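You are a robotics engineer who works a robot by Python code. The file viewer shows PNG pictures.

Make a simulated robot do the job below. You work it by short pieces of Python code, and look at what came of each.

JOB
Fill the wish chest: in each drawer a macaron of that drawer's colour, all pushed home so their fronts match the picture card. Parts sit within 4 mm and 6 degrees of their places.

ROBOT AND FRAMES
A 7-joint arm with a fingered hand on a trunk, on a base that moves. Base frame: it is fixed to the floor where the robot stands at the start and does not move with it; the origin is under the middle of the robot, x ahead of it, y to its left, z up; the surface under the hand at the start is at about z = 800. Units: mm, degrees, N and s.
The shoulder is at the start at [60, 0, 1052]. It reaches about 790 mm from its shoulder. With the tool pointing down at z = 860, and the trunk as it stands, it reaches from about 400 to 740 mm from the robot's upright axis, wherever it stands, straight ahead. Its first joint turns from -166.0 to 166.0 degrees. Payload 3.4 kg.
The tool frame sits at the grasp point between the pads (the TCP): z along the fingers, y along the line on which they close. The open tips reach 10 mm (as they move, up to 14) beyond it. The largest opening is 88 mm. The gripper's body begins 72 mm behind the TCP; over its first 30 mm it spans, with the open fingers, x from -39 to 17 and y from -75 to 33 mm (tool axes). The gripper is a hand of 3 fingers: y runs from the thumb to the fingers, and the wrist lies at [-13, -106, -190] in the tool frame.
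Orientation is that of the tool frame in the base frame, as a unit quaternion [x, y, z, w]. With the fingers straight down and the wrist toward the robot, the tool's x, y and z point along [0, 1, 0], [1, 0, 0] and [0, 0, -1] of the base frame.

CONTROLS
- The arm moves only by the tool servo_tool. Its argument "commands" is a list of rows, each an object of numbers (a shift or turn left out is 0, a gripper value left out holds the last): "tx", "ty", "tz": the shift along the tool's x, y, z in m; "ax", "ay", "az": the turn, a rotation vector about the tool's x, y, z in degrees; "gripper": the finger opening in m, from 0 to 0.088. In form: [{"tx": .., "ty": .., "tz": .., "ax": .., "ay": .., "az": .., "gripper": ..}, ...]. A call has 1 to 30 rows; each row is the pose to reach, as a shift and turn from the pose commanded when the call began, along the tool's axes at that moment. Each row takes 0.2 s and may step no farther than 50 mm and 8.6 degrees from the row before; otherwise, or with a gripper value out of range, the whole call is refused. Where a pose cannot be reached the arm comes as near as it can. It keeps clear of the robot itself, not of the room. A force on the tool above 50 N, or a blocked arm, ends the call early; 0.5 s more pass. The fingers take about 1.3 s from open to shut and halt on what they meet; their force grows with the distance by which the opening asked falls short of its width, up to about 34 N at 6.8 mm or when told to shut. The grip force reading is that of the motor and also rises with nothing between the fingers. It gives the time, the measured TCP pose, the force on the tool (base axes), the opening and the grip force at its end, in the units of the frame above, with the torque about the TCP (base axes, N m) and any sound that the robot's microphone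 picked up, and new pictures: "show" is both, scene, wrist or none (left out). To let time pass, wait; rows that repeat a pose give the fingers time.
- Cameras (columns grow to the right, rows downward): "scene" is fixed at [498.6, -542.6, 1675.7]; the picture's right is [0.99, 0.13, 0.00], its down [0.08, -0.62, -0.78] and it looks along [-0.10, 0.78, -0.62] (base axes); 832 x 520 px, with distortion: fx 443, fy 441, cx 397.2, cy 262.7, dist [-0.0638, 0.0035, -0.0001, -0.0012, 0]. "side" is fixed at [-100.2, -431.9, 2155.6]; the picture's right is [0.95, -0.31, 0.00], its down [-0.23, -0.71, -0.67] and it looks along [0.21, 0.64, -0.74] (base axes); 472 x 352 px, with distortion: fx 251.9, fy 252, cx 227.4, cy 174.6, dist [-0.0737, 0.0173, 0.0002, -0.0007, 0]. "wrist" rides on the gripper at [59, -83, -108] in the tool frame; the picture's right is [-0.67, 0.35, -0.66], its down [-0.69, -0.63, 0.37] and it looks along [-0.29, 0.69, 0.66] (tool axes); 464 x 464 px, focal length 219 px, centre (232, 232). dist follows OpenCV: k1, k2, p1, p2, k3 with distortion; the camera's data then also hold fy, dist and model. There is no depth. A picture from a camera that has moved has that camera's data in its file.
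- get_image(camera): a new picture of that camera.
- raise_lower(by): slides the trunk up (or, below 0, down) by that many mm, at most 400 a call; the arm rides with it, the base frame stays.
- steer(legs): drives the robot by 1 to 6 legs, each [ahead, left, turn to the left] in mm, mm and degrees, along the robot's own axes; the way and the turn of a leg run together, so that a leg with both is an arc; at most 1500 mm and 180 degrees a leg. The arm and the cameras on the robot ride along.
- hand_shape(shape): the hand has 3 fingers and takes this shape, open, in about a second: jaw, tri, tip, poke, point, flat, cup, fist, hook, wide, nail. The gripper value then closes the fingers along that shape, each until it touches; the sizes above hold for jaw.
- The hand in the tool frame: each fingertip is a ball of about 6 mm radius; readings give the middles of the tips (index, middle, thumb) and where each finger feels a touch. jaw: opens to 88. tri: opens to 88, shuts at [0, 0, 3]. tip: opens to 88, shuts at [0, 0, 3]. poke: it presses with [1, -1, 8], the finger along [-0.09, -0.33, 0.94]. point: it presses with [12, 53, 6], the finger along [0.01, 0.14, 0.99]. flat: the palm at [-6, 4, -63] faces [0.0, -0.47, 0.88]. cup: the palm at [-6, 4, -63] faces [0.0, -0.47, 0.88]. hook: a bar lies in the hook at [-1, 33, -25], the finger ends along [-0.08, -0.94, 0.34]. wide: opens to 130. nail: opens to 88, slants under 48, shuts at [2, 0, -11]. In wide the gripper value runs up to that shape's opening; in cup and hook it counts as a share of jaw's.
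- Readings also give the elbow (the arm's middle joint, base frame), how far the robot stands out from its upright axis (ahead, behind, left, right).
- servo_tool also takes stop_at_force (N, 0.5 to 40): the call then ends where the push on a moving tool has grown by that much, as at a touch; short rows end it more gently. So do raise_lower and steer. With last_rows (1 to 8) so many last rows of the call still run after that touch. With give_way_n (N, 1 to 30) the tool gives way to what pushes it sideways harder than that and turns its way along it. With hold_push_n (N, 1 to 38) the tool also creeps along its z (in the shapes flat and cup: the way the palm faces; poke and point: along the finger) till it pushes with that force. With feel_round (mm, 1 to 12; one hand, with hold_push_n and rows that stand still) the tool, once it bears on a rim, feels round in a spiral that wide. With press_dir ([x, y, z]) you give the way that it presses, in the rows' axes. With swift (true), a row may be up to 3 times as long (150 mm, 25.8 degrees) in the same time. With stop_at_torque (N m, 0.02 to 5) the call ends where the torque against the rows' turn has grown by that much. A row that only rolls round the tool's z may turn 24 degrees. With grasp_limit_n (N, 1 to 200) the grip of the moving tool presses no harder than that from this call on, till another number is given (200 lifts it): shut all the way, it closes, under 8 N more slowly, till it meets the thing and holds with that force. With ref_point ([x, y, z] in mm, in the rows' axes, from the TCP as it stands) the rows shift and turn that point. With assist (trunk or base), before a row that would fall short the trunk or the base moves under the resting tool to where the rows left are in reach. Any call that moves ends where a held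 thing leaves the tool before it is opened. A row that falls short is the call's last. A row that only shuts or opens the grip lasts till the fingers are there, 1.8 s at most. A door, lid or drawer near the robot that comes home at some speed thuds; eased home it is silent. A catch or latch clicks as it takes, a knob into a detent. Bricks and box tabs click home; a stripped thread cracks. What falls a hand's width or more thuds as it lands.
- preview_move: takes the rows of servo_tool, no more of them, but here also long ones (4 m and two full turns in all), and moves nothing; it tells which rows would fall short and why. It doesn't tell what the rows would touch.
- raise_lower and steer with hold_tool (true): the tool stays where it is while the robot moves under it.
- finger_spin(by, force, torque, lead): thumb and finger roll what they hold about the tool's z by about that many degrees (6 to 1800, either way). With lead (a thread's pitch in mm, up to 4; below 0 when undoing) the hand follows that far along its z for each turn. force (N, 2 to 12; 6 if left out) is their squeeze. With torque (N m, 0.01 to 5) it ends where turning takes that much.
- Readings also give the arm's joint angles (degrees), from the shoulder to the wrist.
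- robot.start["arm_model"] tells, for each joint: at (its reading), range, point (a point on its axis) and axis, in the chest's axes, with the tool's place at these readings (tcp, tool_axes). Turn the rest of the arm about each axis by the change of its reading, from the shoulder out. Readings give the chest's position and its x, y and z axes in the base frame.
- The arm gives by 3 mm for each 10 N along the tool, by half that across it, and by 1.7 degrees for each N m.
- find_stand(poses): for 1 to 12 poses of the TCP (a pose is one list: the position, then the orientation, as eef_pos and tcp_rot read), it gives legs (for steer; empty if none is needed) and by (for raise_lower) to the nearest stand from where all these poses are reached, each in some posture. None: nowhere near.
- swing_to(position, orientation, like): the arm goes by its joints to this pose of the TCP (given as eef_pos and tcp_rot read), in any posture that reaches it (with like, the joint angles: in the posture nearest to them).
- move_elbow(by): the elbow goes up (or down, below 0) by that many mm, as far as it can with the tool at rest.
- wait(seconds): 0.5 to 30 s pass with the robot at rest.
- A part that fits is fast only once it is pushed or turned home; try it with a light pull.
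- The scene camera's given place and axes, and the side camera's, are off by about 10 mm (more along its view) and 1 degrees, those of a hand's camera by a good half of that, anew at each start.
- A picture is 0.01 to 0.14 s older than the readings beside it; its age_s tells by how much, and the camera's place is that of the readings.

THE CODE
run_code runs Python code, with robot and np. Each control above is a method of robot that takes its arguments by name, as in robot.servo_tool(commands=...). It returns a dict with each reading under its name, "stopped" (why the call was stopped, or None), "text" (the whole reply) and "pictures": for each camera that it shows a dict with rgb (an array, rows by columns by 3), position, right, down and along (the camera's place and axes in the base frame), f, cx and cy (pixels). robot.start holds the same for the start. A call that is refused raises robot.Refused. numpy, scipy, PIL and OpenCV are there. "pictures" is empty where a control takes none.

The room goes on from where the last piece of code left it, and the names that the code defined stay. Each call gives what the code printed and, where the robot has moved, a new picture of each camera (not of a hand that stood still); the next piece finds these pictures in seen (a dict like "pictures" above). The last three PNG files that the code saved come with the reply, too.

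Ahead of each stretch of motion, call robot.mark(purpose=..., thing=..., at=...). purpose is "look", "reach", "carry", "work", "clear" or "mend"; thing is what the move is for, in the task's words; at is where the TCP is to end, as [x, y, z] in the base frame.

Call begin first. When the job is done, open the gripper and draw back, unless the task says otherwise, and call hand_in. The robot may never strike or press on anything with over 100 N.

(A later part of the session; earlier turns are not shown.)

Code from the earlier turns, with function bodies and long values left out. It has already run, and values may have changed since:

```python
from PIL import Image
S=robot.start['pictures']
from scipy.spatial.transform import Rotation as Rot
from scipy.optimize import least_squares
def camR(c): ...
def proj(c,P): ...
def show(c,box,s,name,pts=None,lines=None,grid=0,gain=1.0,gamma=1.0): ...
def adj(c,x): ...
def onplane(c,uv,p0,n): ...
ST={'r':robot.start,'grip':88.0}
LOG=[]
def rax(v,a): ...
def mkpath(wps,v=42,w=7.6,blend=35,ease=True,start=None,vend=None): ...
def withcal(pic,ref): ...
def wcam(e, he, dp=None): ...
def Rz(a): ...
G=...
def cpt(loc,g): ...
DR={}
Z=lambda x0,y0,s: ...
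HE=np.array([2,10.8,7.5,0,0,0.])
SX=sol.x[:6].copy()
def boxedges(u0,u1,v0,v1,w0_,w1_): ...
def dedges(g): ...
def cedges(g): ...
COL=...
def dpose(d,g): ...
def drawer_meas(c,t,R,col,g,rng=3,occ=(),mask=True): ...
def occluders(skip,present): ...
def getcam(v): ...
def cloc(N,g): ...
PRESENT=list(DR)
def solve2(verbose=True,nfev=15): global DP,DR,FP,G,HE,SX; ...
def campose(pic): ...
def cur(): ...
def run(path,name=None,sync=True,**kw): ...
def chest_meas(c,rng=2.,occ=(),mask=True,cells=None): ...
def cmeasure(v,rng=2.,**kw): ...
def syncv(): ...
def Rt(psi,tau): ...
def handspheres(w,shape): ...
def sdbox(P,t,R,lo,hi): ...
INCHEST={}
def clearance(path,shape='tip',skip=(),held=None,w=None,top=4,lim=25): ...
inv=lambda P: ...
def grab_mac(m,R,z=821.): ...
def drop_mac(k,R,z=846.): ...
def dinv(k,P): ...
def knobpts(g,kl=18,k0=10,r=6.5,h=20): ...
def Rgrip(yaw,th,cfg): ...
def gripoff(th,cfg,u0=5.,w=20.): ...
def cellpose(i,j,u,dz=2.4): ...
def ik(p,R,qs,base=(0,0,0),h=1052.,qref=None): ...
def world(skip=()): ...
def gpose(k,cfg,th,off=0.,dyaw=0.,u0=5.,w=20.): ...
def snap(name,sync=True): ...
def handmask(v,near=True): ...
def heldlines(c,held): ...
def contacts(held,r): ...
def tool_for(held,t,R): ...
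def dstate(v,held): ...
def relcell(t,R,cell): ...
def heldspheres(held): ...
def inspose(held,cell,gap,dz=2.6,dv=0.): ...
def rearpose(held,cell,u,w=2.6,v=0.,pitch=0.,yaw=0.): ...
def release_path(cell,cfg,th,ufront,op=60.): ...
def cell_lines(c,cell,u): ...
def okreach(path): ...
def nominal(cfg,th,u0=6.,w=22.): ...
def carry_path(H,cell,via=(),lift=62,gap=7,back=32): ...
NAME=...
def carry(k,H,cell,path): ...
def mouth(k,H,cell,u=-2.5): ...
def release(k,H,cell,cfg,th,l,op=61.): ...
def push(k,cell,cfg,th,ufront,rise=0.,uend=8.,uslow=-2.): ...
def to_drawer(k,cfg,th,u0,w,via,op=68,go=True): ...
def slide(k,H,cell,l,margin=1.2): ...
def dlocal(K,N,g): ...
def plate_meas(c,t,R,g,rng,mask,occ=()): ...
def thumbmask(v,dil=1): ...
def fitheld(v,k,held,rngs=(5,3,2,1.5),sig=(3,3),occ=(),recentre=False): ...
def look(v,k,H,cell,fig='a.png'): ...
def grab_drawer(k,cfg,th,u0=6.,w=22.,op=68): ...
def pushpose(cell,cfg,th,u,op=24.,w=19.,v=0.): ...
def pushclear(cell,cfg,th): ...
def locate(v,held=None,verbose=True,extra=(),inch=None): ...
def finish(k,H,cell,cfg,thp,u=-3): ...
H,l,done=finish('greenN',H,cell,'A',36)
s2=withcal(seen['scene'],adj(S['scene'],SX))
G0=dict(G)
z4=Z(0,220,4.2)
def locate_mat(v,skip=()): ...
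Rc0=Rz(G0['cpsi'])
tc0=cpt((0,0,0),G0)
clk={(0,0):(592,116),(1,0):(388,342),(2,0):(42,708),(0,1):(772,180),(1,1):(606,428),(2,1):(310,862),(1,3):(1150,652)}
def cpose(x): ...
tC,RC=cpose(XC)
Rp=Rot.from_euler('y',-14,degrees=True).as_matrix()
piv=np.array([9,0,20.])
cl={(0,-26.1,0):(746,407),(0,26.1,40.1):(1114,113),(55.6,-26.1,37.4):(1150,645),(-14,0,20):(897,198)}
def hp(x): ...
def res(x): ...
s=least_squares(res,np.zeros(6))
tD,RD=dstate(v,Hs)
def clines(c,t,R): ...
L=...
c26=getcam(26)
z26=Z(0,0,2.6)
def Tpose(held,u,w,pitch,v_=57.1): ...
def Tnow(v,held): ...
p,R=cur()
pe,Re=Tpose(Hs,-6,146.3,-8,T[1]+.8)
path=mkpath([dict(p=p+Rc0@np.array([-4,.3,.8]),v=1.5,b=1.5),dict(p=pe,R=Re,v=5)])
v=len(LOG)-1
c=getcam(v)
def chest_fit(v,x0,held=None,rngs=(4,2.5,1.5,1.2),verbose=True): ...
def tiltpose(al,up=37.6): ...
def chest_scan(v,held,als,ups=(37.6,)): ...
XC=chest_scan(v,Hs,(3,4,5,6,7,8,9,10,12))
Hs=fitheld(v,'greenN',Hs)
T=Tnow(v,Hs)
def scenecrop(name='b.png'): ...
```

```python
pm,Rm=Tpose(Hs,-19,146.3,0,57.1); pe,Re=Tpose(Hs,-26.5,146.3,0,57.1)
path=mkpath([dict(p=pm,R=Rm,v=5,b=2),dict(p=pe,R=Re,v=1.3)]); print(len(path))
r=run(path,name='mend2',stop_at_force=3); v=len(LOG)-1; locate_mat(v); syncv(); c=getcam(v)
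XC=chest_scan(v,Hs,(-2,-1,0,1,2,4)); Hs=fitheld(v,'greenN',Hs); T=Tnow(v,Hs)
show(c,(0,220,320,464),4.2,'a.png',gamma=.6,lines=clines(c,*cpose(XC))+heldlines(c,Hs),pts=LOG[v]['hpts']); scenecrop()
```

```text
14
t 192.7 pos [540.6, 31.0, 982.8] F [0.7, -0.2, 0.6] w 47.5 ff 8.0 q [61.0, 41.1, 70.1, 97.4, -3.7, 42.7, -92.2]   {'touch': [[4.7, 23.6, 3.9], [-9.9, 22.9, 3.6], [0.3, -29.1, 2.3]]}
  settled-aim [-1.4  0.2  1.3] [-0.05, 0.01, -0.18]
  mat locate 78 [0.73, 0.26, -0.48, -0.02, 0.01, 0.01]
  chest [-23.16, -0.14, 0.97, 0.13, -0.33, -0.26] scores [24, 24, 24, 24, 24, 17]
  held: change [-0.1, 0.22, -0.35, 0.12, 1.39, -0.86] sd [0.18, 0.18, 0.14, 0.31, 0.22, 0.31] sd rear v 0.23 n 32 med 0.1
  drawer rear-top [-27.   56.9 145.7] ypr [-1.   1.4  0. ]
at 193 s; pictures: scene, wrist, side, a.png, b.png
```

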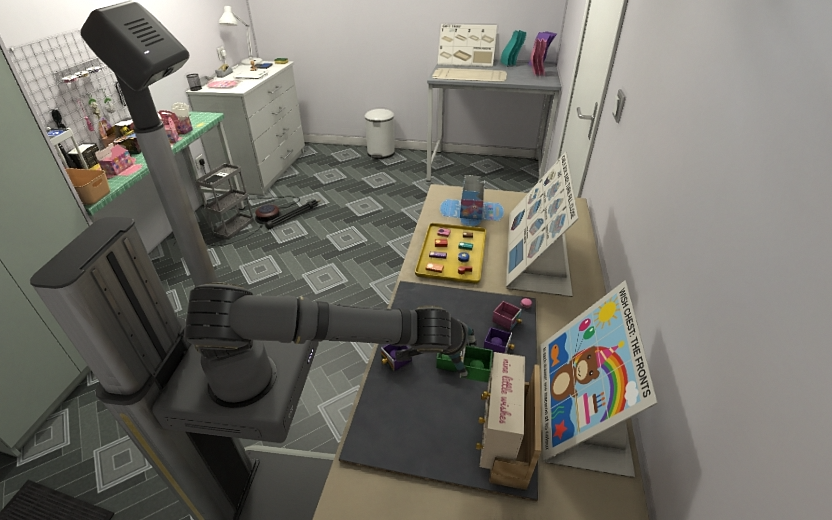

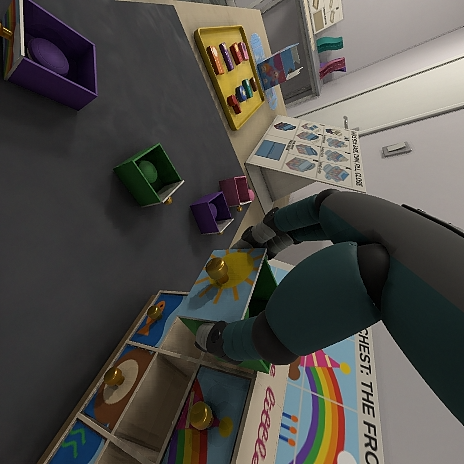

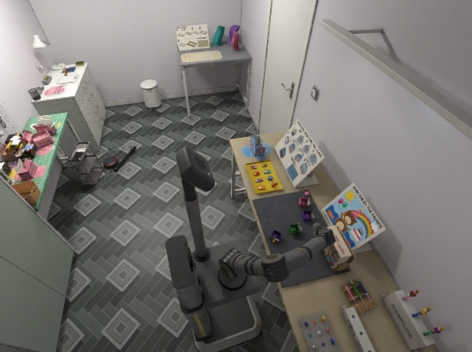

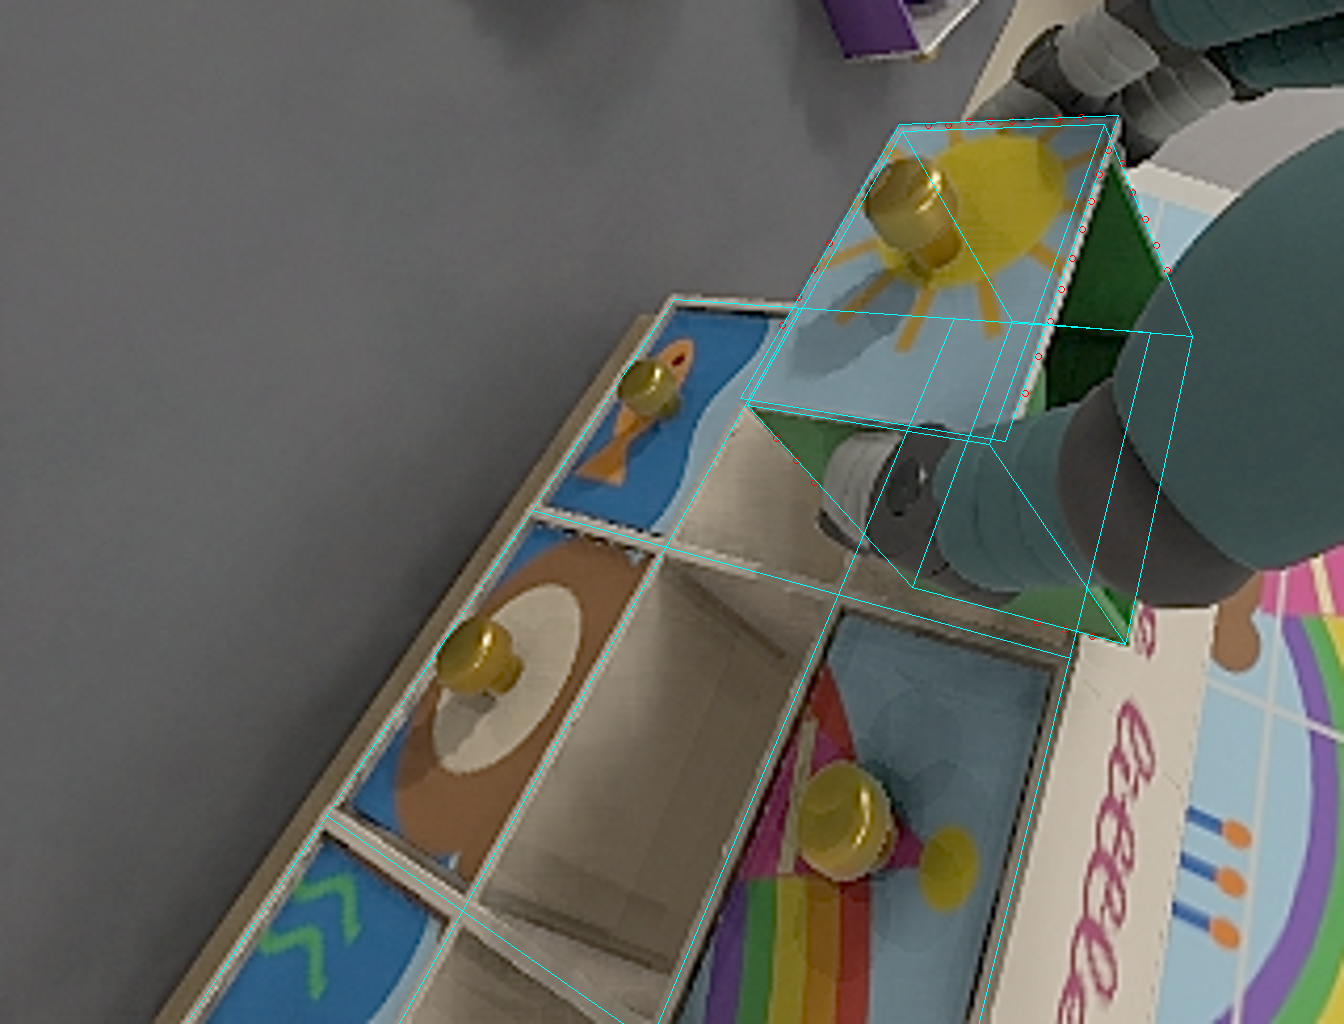

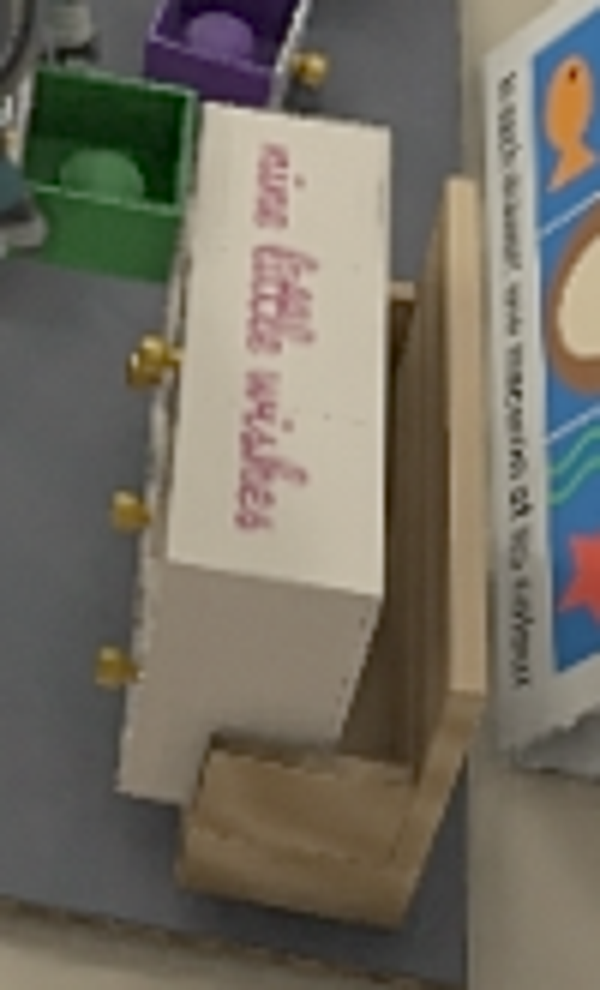

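```python
names=['cur','mkpath','run','okreach','prev','clearance','heldspheres','snap','getcam','syncv','show','overlay','heldlines','cell_lines','scenecrop','locate','locate_mat','chest_fit','chest_scan','tiltpose','cpose','clines','Tpose','Tnow','fitheld','fitdrawer','contacts','dstate','relcell','rearpose','gpose','to_drawer','grab_drawer','carry_path','carry','look','mouth','slide','release','push','finish','pushclear','Rdown','Rt','to_mac','macfit','grab_mac','carry_mac','drop_mac','renew','dcentre','world']
v=len(LOG)-1; print(LOG[v]['name'],NAME,INCHEST,PRESENT)
c=getcam(v)
show(c,(0,0,464,464),2.2,'a.png',gamma=.6,lines=heldlines(c,Hs)+clines(c,*cpose(XC)))
s2=withcal(robot.get_image(camera='scene')['pictures']['scene'],adj(S['scene'],SX)); show(s2,(0,0,832,520),1.6,'b.png',gamma=.8)
scenecrop('c.png')
```

```text
mend2 {'fish': 'green drawer with the fish', 'pinkL': 'pink drawer with the hat', 'star': 'pink drawer with the starfish', 'greenN': 'green drawer with the sun', 'purpL': 'purple drawer with the rainbow'} {'purpN': (1, 0), 'fish': (0, 0), 'pinkL': (1, 2), 'star': (2, 0)} ['purpL', 'greenM', 'purpR', 'pinkR']
at 193 s; pictures: a.png, b.png, c.png
```

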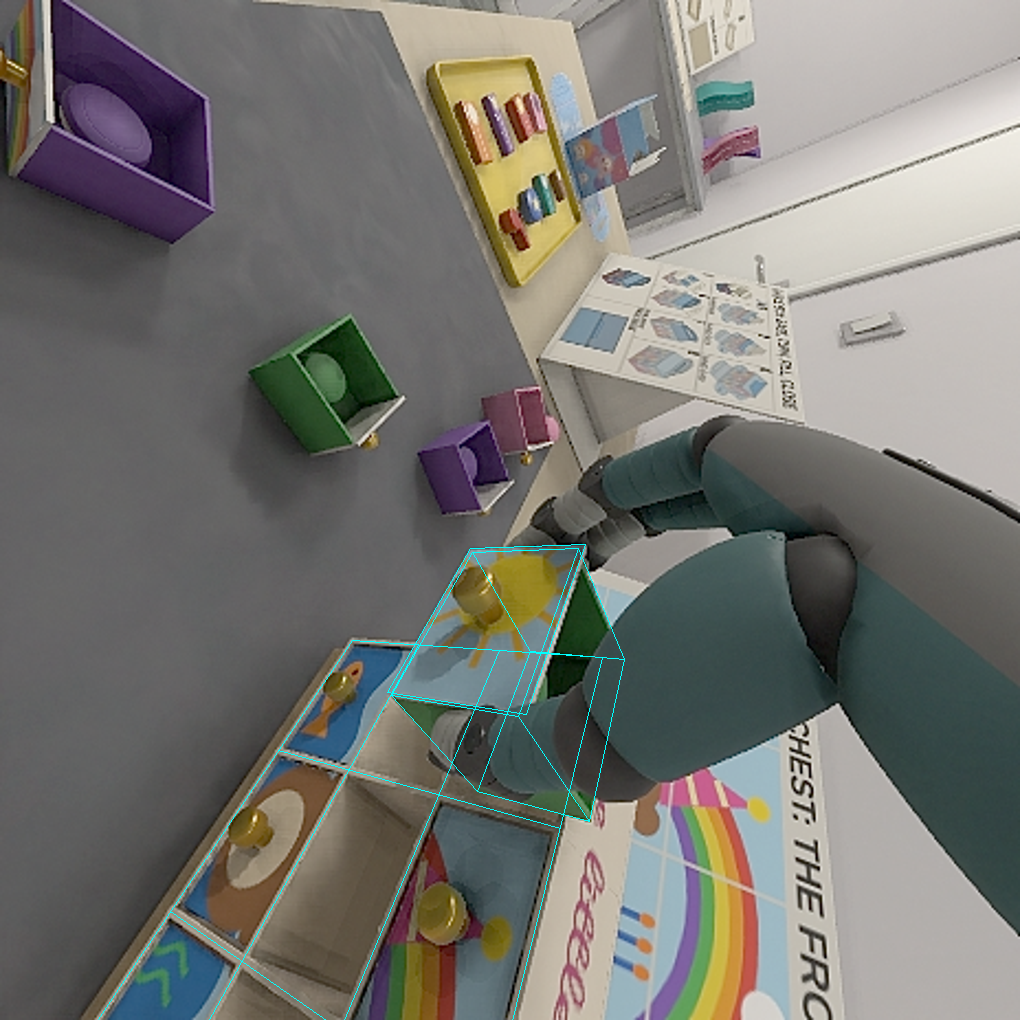

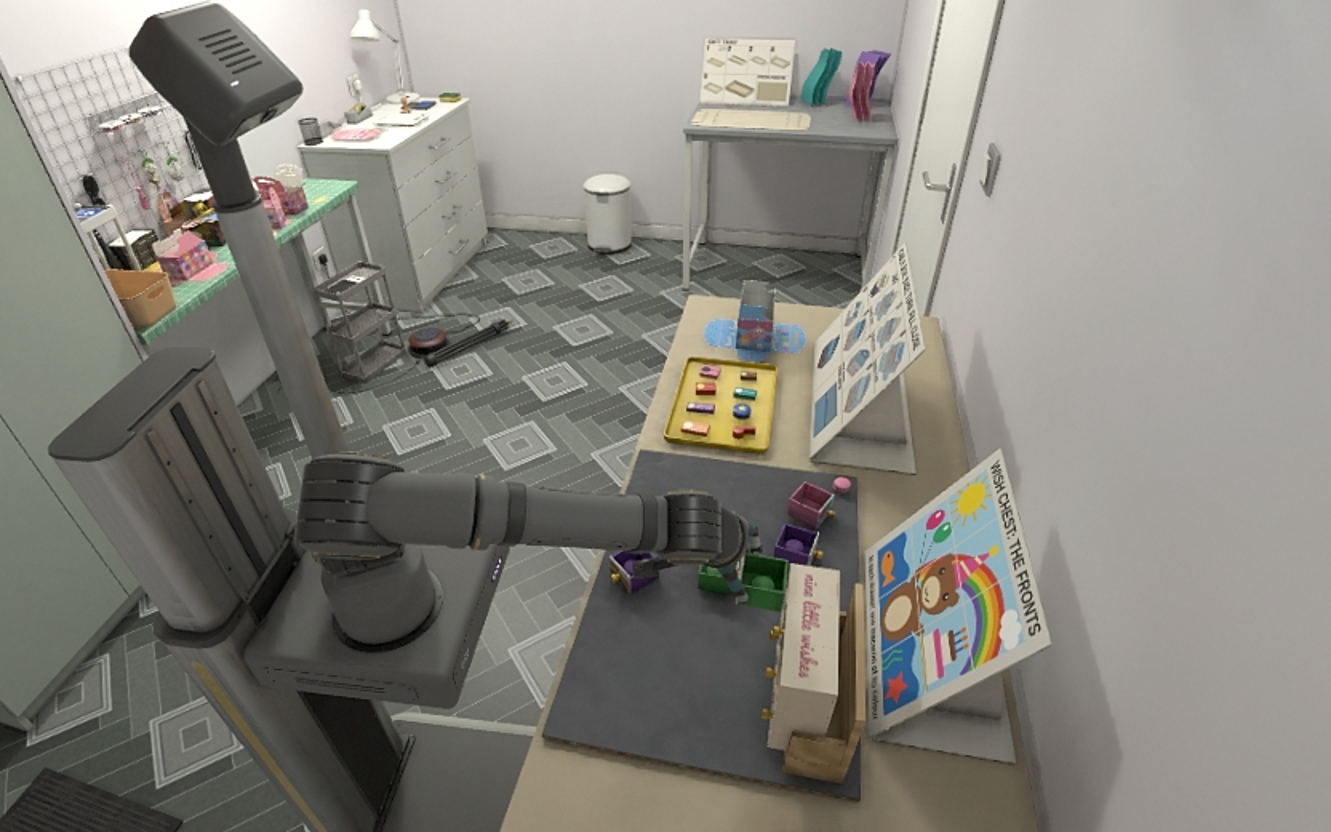

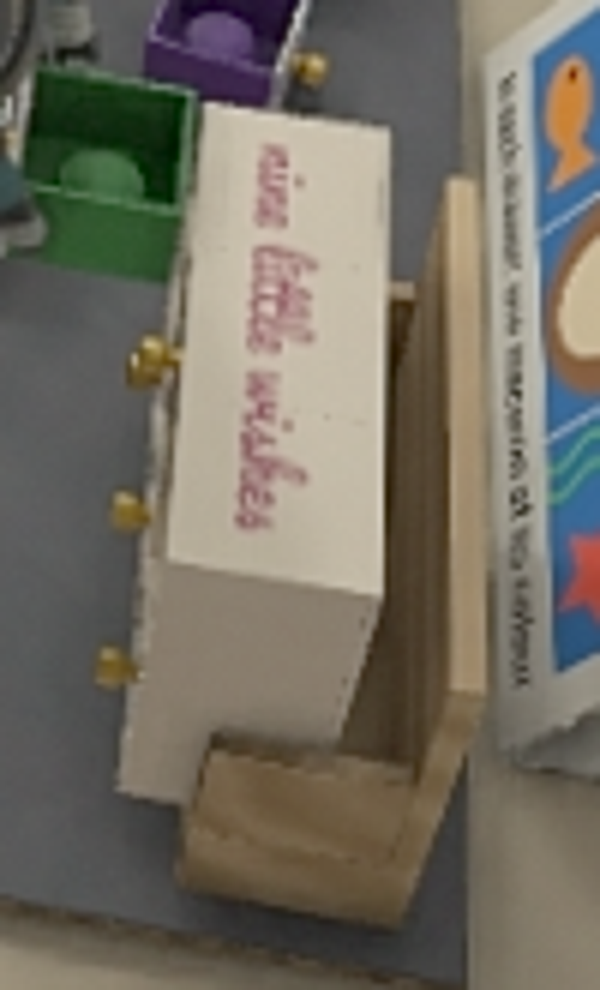

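```python
T=Tnow(len(LOG)-1,Hs)
wp=[Tpose(Hs,-52,143,0,56.9),Tpose(Hs,-56,44,0,0.),Tpose(Hs,-42,41,0,0.)]
path=mkpath([dict(p=wp[0][0],R=wp[0][1],v=16,b=10),dict(p=wp[1][0],R=wp[1][1],v=30,b=8),dict(p=wp[2][0],R=wp[2][1],v=10)])
G_=dict(G); U=Rc0[:,0]
G['cx']+=XC[0]*U[0]; G['cy']+=XC[0]*U[1]
print(len(path),clearance(path,'jaw',held=heldspheres(Hs),w=48,top=8,lim=40))
for p,R,g in path:
    t,Rd=p+R@Hs[0],R@Hs[1]; print(((t+Rd@np.array([G['D'],0,G['Hb']])-tc0)@Rc0).round(1))
G.update(G_)
pe=Tpose(Hs,-10,41,0,0.)
print(clearance([(pe[0],pe[1],0)],'jaw',held=heldspheres(Hs),w=48,top=8,lim=40))
print(okreach(path+[(pe[0],pe[1],0)]))
```

```text
drawer rear-top [-27.   56.9 145.7] ypr [-1.   1.4  0. ]
8 [('purpN.knob', 12.2, 'held', 7), ('chest', 16.4, 'held', 0), ('stand', 18.9, 'held', 7), ('pinkL.knob', 18.9, 'held', 2), ('fish.knob', 20.9, 'held', 4), ('star.knob', 27.4, 'held', 7)]
[-39.3  56.9 144.4]
[-50.9  54.8 139.5]
[-53.   42.9 118.7]
[-54.   28.5  93.6]
[-55.   14.1  68.5]
[-55.7   2.6  48.5]
[-50.3   0.   42.8]
[-42.   0.  41.]
[('chest', 10.0, 'held', 0), ('stand', 10.0, 'held', 0), ('purpN.knob', 11.2, 'held', 0), ('fish.knob', 26.9, 'held', 0), ('star.knob', 26.9, 'held', 0), ('pinkL.knob', 37.6, 'body', 0)]
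True
at 193 s; pictures: scene, wrist, side
```

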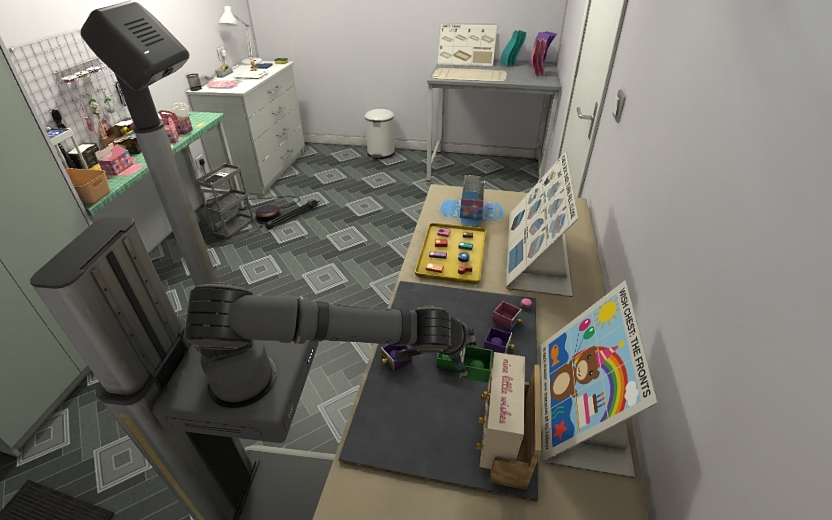

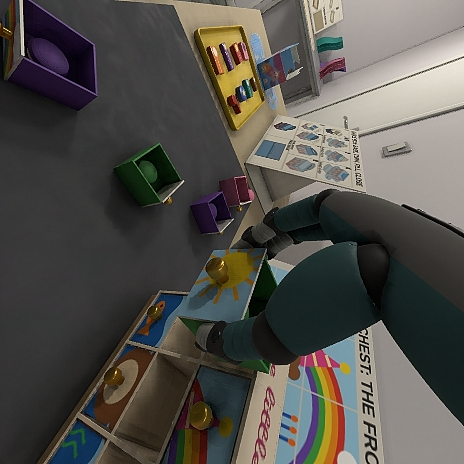

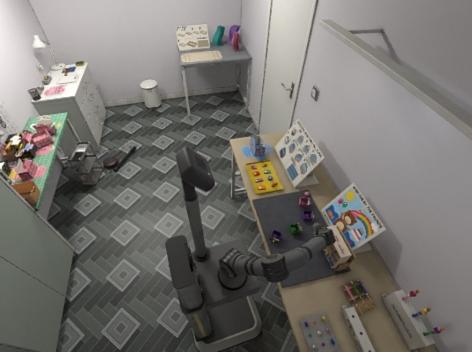

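```python
robot.mark(purpose='mend',thing='wish chest',at=[float(z) for z in Tpose(Hs,-12,41,0,0.)[0]])
wp=[Tpose(Hs,-54,143,0,56.9),Tpose(Hs,-57,44,0,0.),Tpose(Hs,-44,41,0,0.)]
path=mkpath([dict(p=wp[0][0],R=wp[0][1],v=14,b=10),dict(p=wp[1][0],R=wp[1][1],v=26,b=8),dict(p=wp[2][0],R=wp[2][1],v=8)])
r=run(path,name='mend3'); v=len(LOG)-1
locate_mat(v); syncv()
Hs2=fitheld(v,'greenN',Hs); T=Tnow(v,Hs2)
X2=chest_scan(v,Hs2,(0,),(35,37,39))
c=getcam(v)
show(c,(0,0,464,464),2.2,'a.png',gamma=.6,lines=heldlines(c,Hs2)+clines(c,*cpose(X2)))
scenecrop('c.png')
```

```text
t 195.0 pos [516.0, -25.7, 874.7] F [-0.1, 0.3, 0.1] w 46.5 ff 7.0 q [67.6, 53.2, 63.9, 105.6, -9.2, 32.8, -105.5]   {'touch': [[5.5, 23.2, 4.2], [-9.8, 23.6, 3.8], [-0.6, -29.0, 3.0]]}
  settled-aim [-0.5  0.9 -3.4] [-0.05, -0.02, -0.0]
  mat locate 52 [-0.65, 0.28, 0.46, 0.02, 0.04, -0.0]
  held: change [0.23, -0.02, 0.37, -0.76, 0.01, 0.37] sd [0.16, 0.16, 0.13, 0.3, 0.22, 0.34] sd rear v 0.29 n 36 med 0.14
  drawer rear-top [-45.    1.6  38.4] ypr [ 0.4  0.  -0.8]
  chest [-23.9, 0.32, -0.18, 0.01, 0.2, 1.0] scores [16, 16, 17]
at 195 s; pictures: scene, wrist, side, a.png, c.png
```

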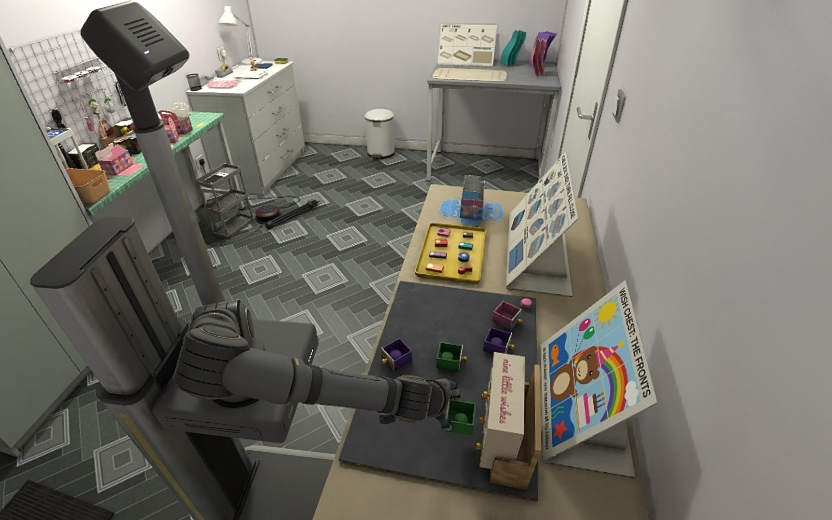

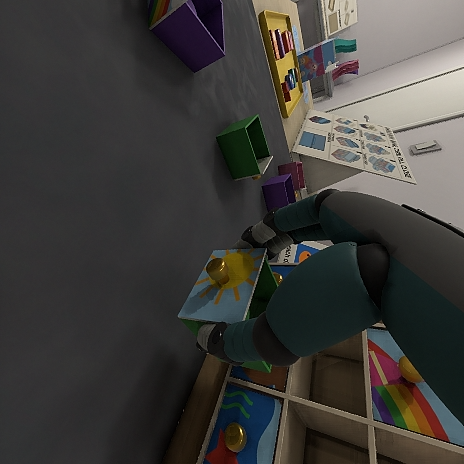

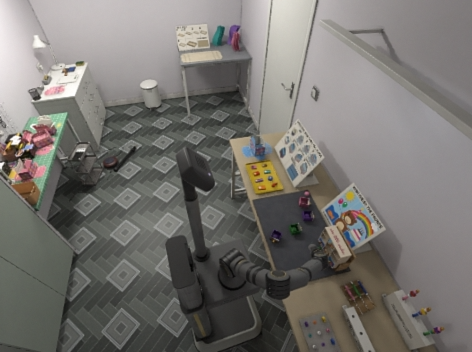

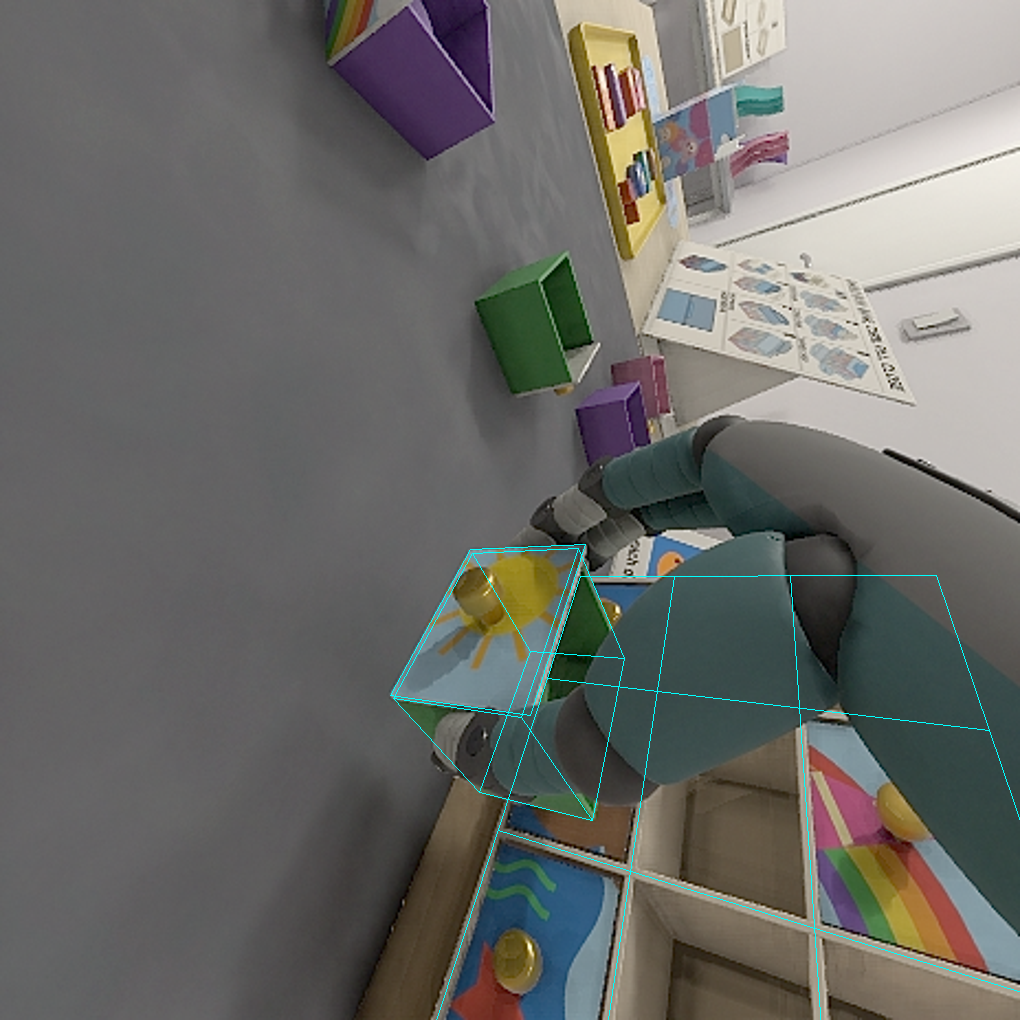

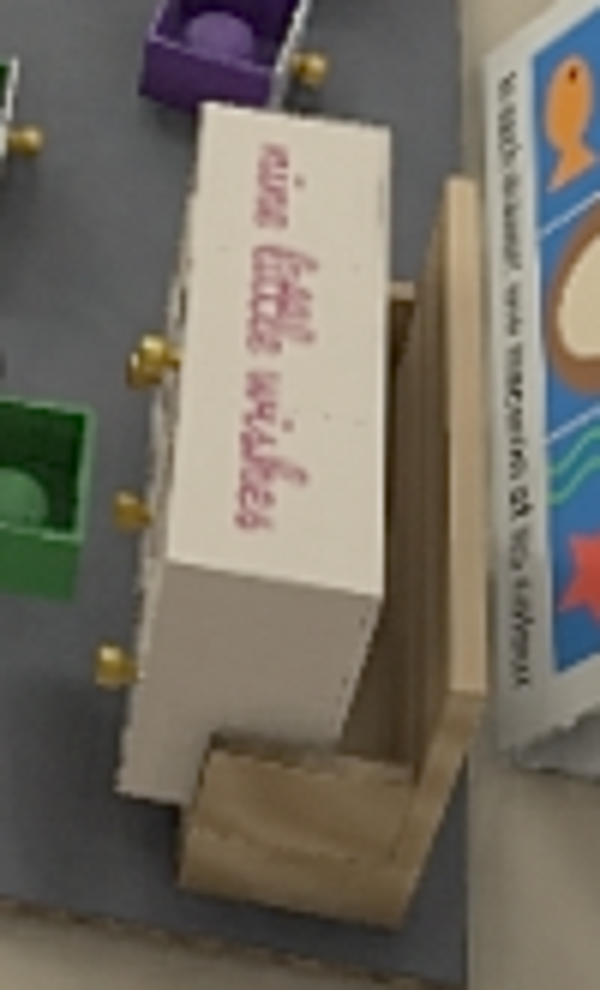

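```python
pa,Ra=Tpose(Hs2,-39.5,41,0,0.); pb,Rb=Tpose(Hs2,-17,41,0,0.); pc,Rc_=Tpose(Hs2,-8.5,41,0,0.)
path=mkpath([dict(p=pa,R=Ra,v=3,b=1),dict(p=pb,v=2.5,b=0),dict(p=pc,v=1.2)])
print(len(path))
r=run(path,name='mend4',stop_at_force=3.5); v=len(LOG)-1; print(r['stopped'])
locate_mat(v); syncv()
Hs3=fitheld(v,'greenN',Hs2); T=Tnow(v,Hs3)
X2=chest_scan(v,Hs3,(0,),(50,54,57,59,60,61))
c=getcam(v)
show(c,(0,0,464,464),2.2,'a.png',gamma=.6,lines=heldlines(c,Hs3)+clines(c,*cpose(X2)))
scenecrop('c.png')
```

```text
19
t 199.5 pos [550.8, -29.1, 877.3] F [-1.7, 0.1, -0.8] w 46.5 ff 7.0 q [61.4, 56.6, 61.5, 95.5, -9.6, 36.8, -104.4] STOP stopped in row 19: the force on the tool changed by as much as was asked; the commanded pose now lies on the row's line, as far along as the tool got {'touch': [[4.7, 23.1, 4.4], [-9.2, 23.0, 4.4], [0.9, -29.9, 3.2]]}
  settled-aim [-1.6 -0.6  1.4] [-0.01, 0.22, -0.18]
stopped in row 19: the force on the tool changed by as much as was asked; the commanded pose now lies on the row's line, as far along as the tool got
  mat locate 45 [-0.03, 0.13, 0.14, 0.03, 0.02, -0.01]
  held: change [-0.99, -0.1, -0.28, 0.73, 0.92, -0.29] sd [0.19, 0.18, 0.14, 0.34, 0.22, 0.33] sd rear v 0.26 n 34 med 0.12
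  drawer rear-top [-10.8  -1.4  41.3] ypr [-0.5  1.2  0.7]
  chest [0.8, -0.47, -0.12, -0.01, 0.19, 0.0] scores [10, 10, 10, 10, 10, 10]
at 200 s; pictures: scene, wrist, side, a.png, c.png
```

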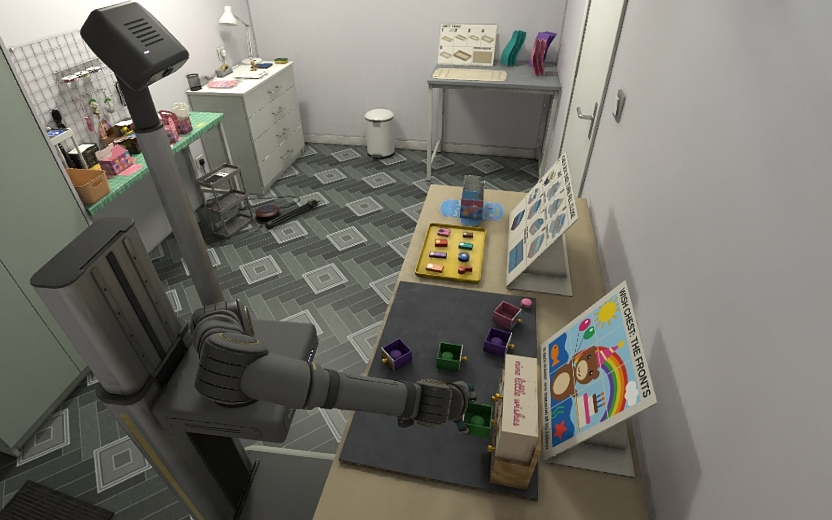

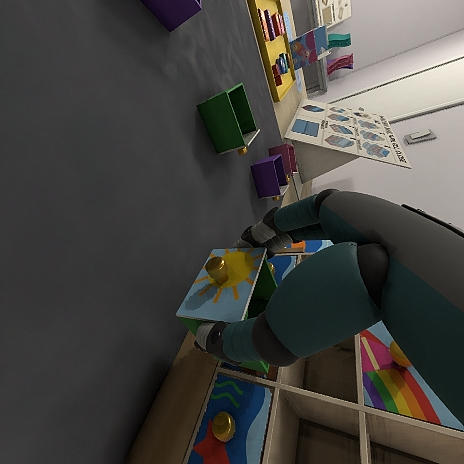

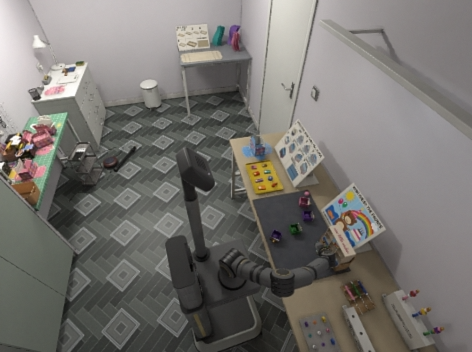

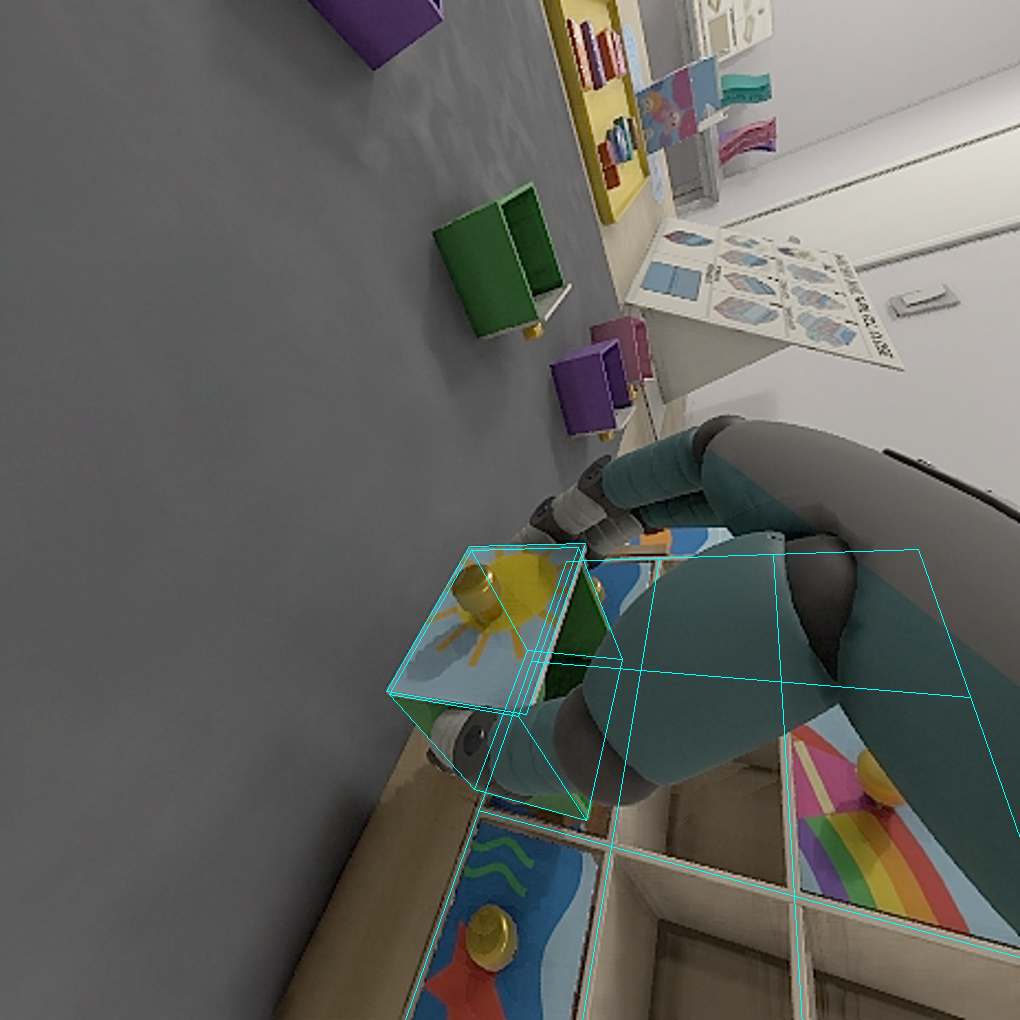

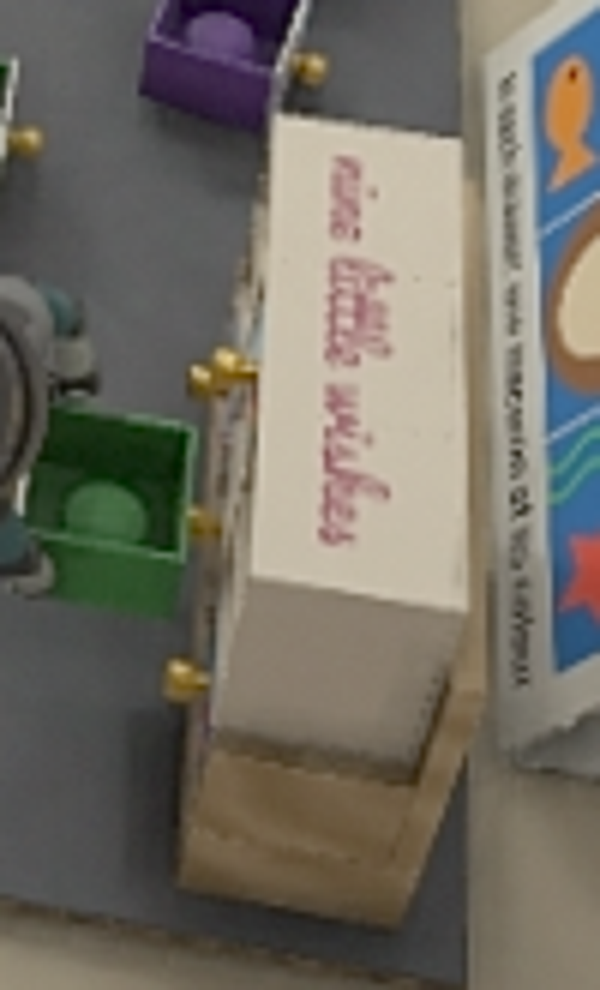

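```python
s0=adj(S['scene'],SX); s2=withcal(robot.get_image(camera='scene')['pictures']['scene'],s0)
a=show(s0,(480,340,555,500),6,None,gamma=.7); b=show(s2,(480,340,555,500),6,None,gamma=.7)
d=np.abs(np.asarray(a).astype(int)-np.asarray(b).astype(int)); dd=Image.fromarray(np.clip(d*4,0,255).astype(np.uint8))
im=Image.new('RGB',(a.width*3,a.height)); im.paste(a,(0,0)); im.paste(b,(a.width,0)); im.paste(dd,(2*a.width,0)); im.save('a.png')
import cv2
g0=cv2.cvtColor(s0['rgb'],cv2.COLOR_RGB2GRAY).astype(np.float32); g2=cv2.cvtColor(s2['rgb'],cv2.COLOR_RGB2GRAY).astype(np.float32)
for nm,(x0,y0,x1,y1) in {'far':(509,350,534,385),'mid':(506,380,532,415),'near':(503,405,530,445),'card':(560,330,620,400)}.items():
    M=np.eye(2,3,dtype=np.float32); M[0,2]=x0; M[1,2]=y0
    cc,M=cv2.findTransformECC(g0[y0:y1,x0:x1],g2,M,cv2.MOTION_TRANSLATION,(3,100,1e-6),None,1)
    print(nm,round(cc,3),(M[:,2]-[x0,y0]).round(2))
print(proj(s0,[cpt((30,0,136),G),cpt((31,0,136),G),cpt((30,1,136),G)]).round(2).tolist())
```

```text
far 0.996 [0.3 0.1]
mid 0.974 [0.3 0.1]
near 0.993 [0.4 0.1]
card 1.0 [ 0. -0.]
[[520.13, 391.11], [520.68, 391.2], [520.14, 390.67]]
at 200 s; pictures: a.png
```

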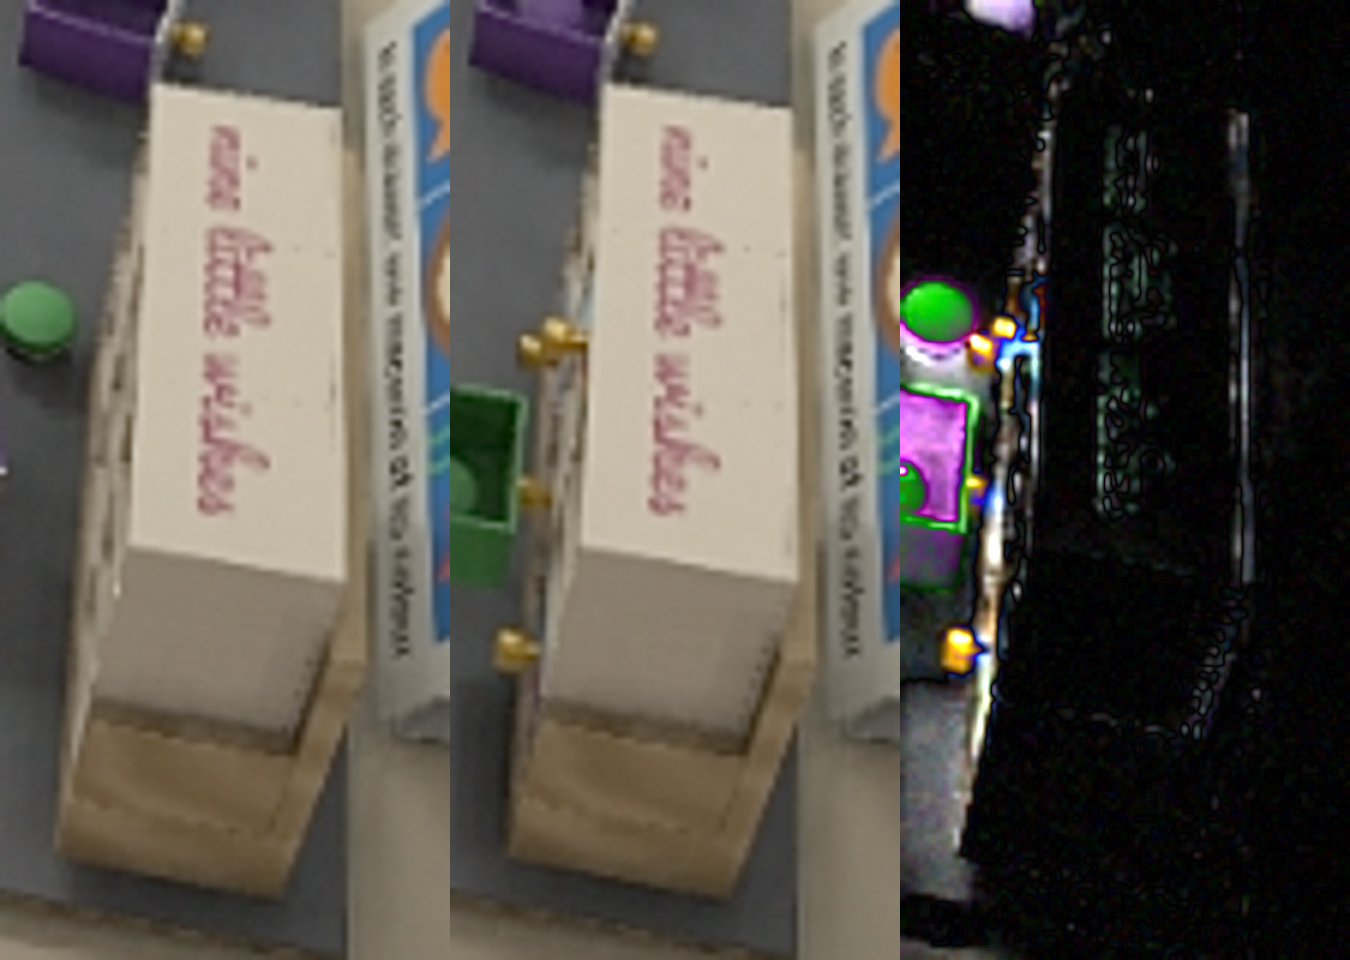

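```python
G['cx']+=.55*U[0]; G['cy']+=.55*U[1]
H=Hs3; cell=(0,2); k='greenN'
p,R=cur(); p0=p-U*20
p1,R1=rearpose(H,cell,-30,2.2); p2,R2=rearpose(H,cell,-7,2.2)
path=mkpath([dict(p=p0,v=14,b=8),dict(p=p1,R=R1,v=30,b=12),dict(p=p2,v=10)])
for pp,RR,g in path:
    t,Rd=pp+RR@H[0],RR@H[1]; print(((t+Rd@np.array([G['D'],0,G['Hb']])-tc0)@Rc0).round(1))
res=carry(k,H,cell,path)
if res: H,l=res
```

```text
[-21.5  -1.4  41.3]
[-30.2   1.1  45.1]
[-30.4  13.5  64.1]
[-30.1  28.5  87.1]
[-29.7  43.5 110.2]
[-28.3  54.2 126.6]
[-22.8  56.7 130.4]
[-14.4  57.1 131. ]
[ -6.4  57.1 131. ]
9 [('chest', 7.0, 'held', 7), ('purpN.knob', 18.6, 'held', 1), ('pinkL.knob', 19.7, 'held', 3), ('fish.knob', 20.4, 'held', 1)]
t 201.8 pos [560.4, 27.0, 967.6] F [-0.4, -0.4, -0.9] w 47.2 ff 6.5 q [57.6, 45.5, 67.4, 94.2, -6.0, 40.6, -94.9]   {'touch': [[4.5, 22.8, 2.9], [-10.7, 23.9, 2.4], [-0.1, -29.0, 2.9]]}
  settled-aim [-0.5 -1.1  0.3] [0.31, -0.21, -0.02]
  locate: n chest 22 all 85 med 0.05 dp [-0.09, 0.19, -0.17, -0.05, 0.0, -0.02] scores [82, 82, 82, 83, 83, 83]
  held: change [0.87, -0.08, 0.15, -0.27, -1.03, 0.24] sd [0.17, 0.12, 0.13, 0.29, 0.2, 0.28] sd rear v 0.29 n 33 med 0.06
  tips [[4.3, 28.9, 17.6], [19.2, 29.7, 24.0], [7.4, -30.3, 20.5]]
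  rear-bottom centre in cell (u,v,w) [-6.18, -0.83, 3.48] front [-61.79, -1.03, 2.3] yaw,pitch,roll [0.2, -1.21, 0.0]
at 202 s; pictures: scene, wrist, side, a.png
```

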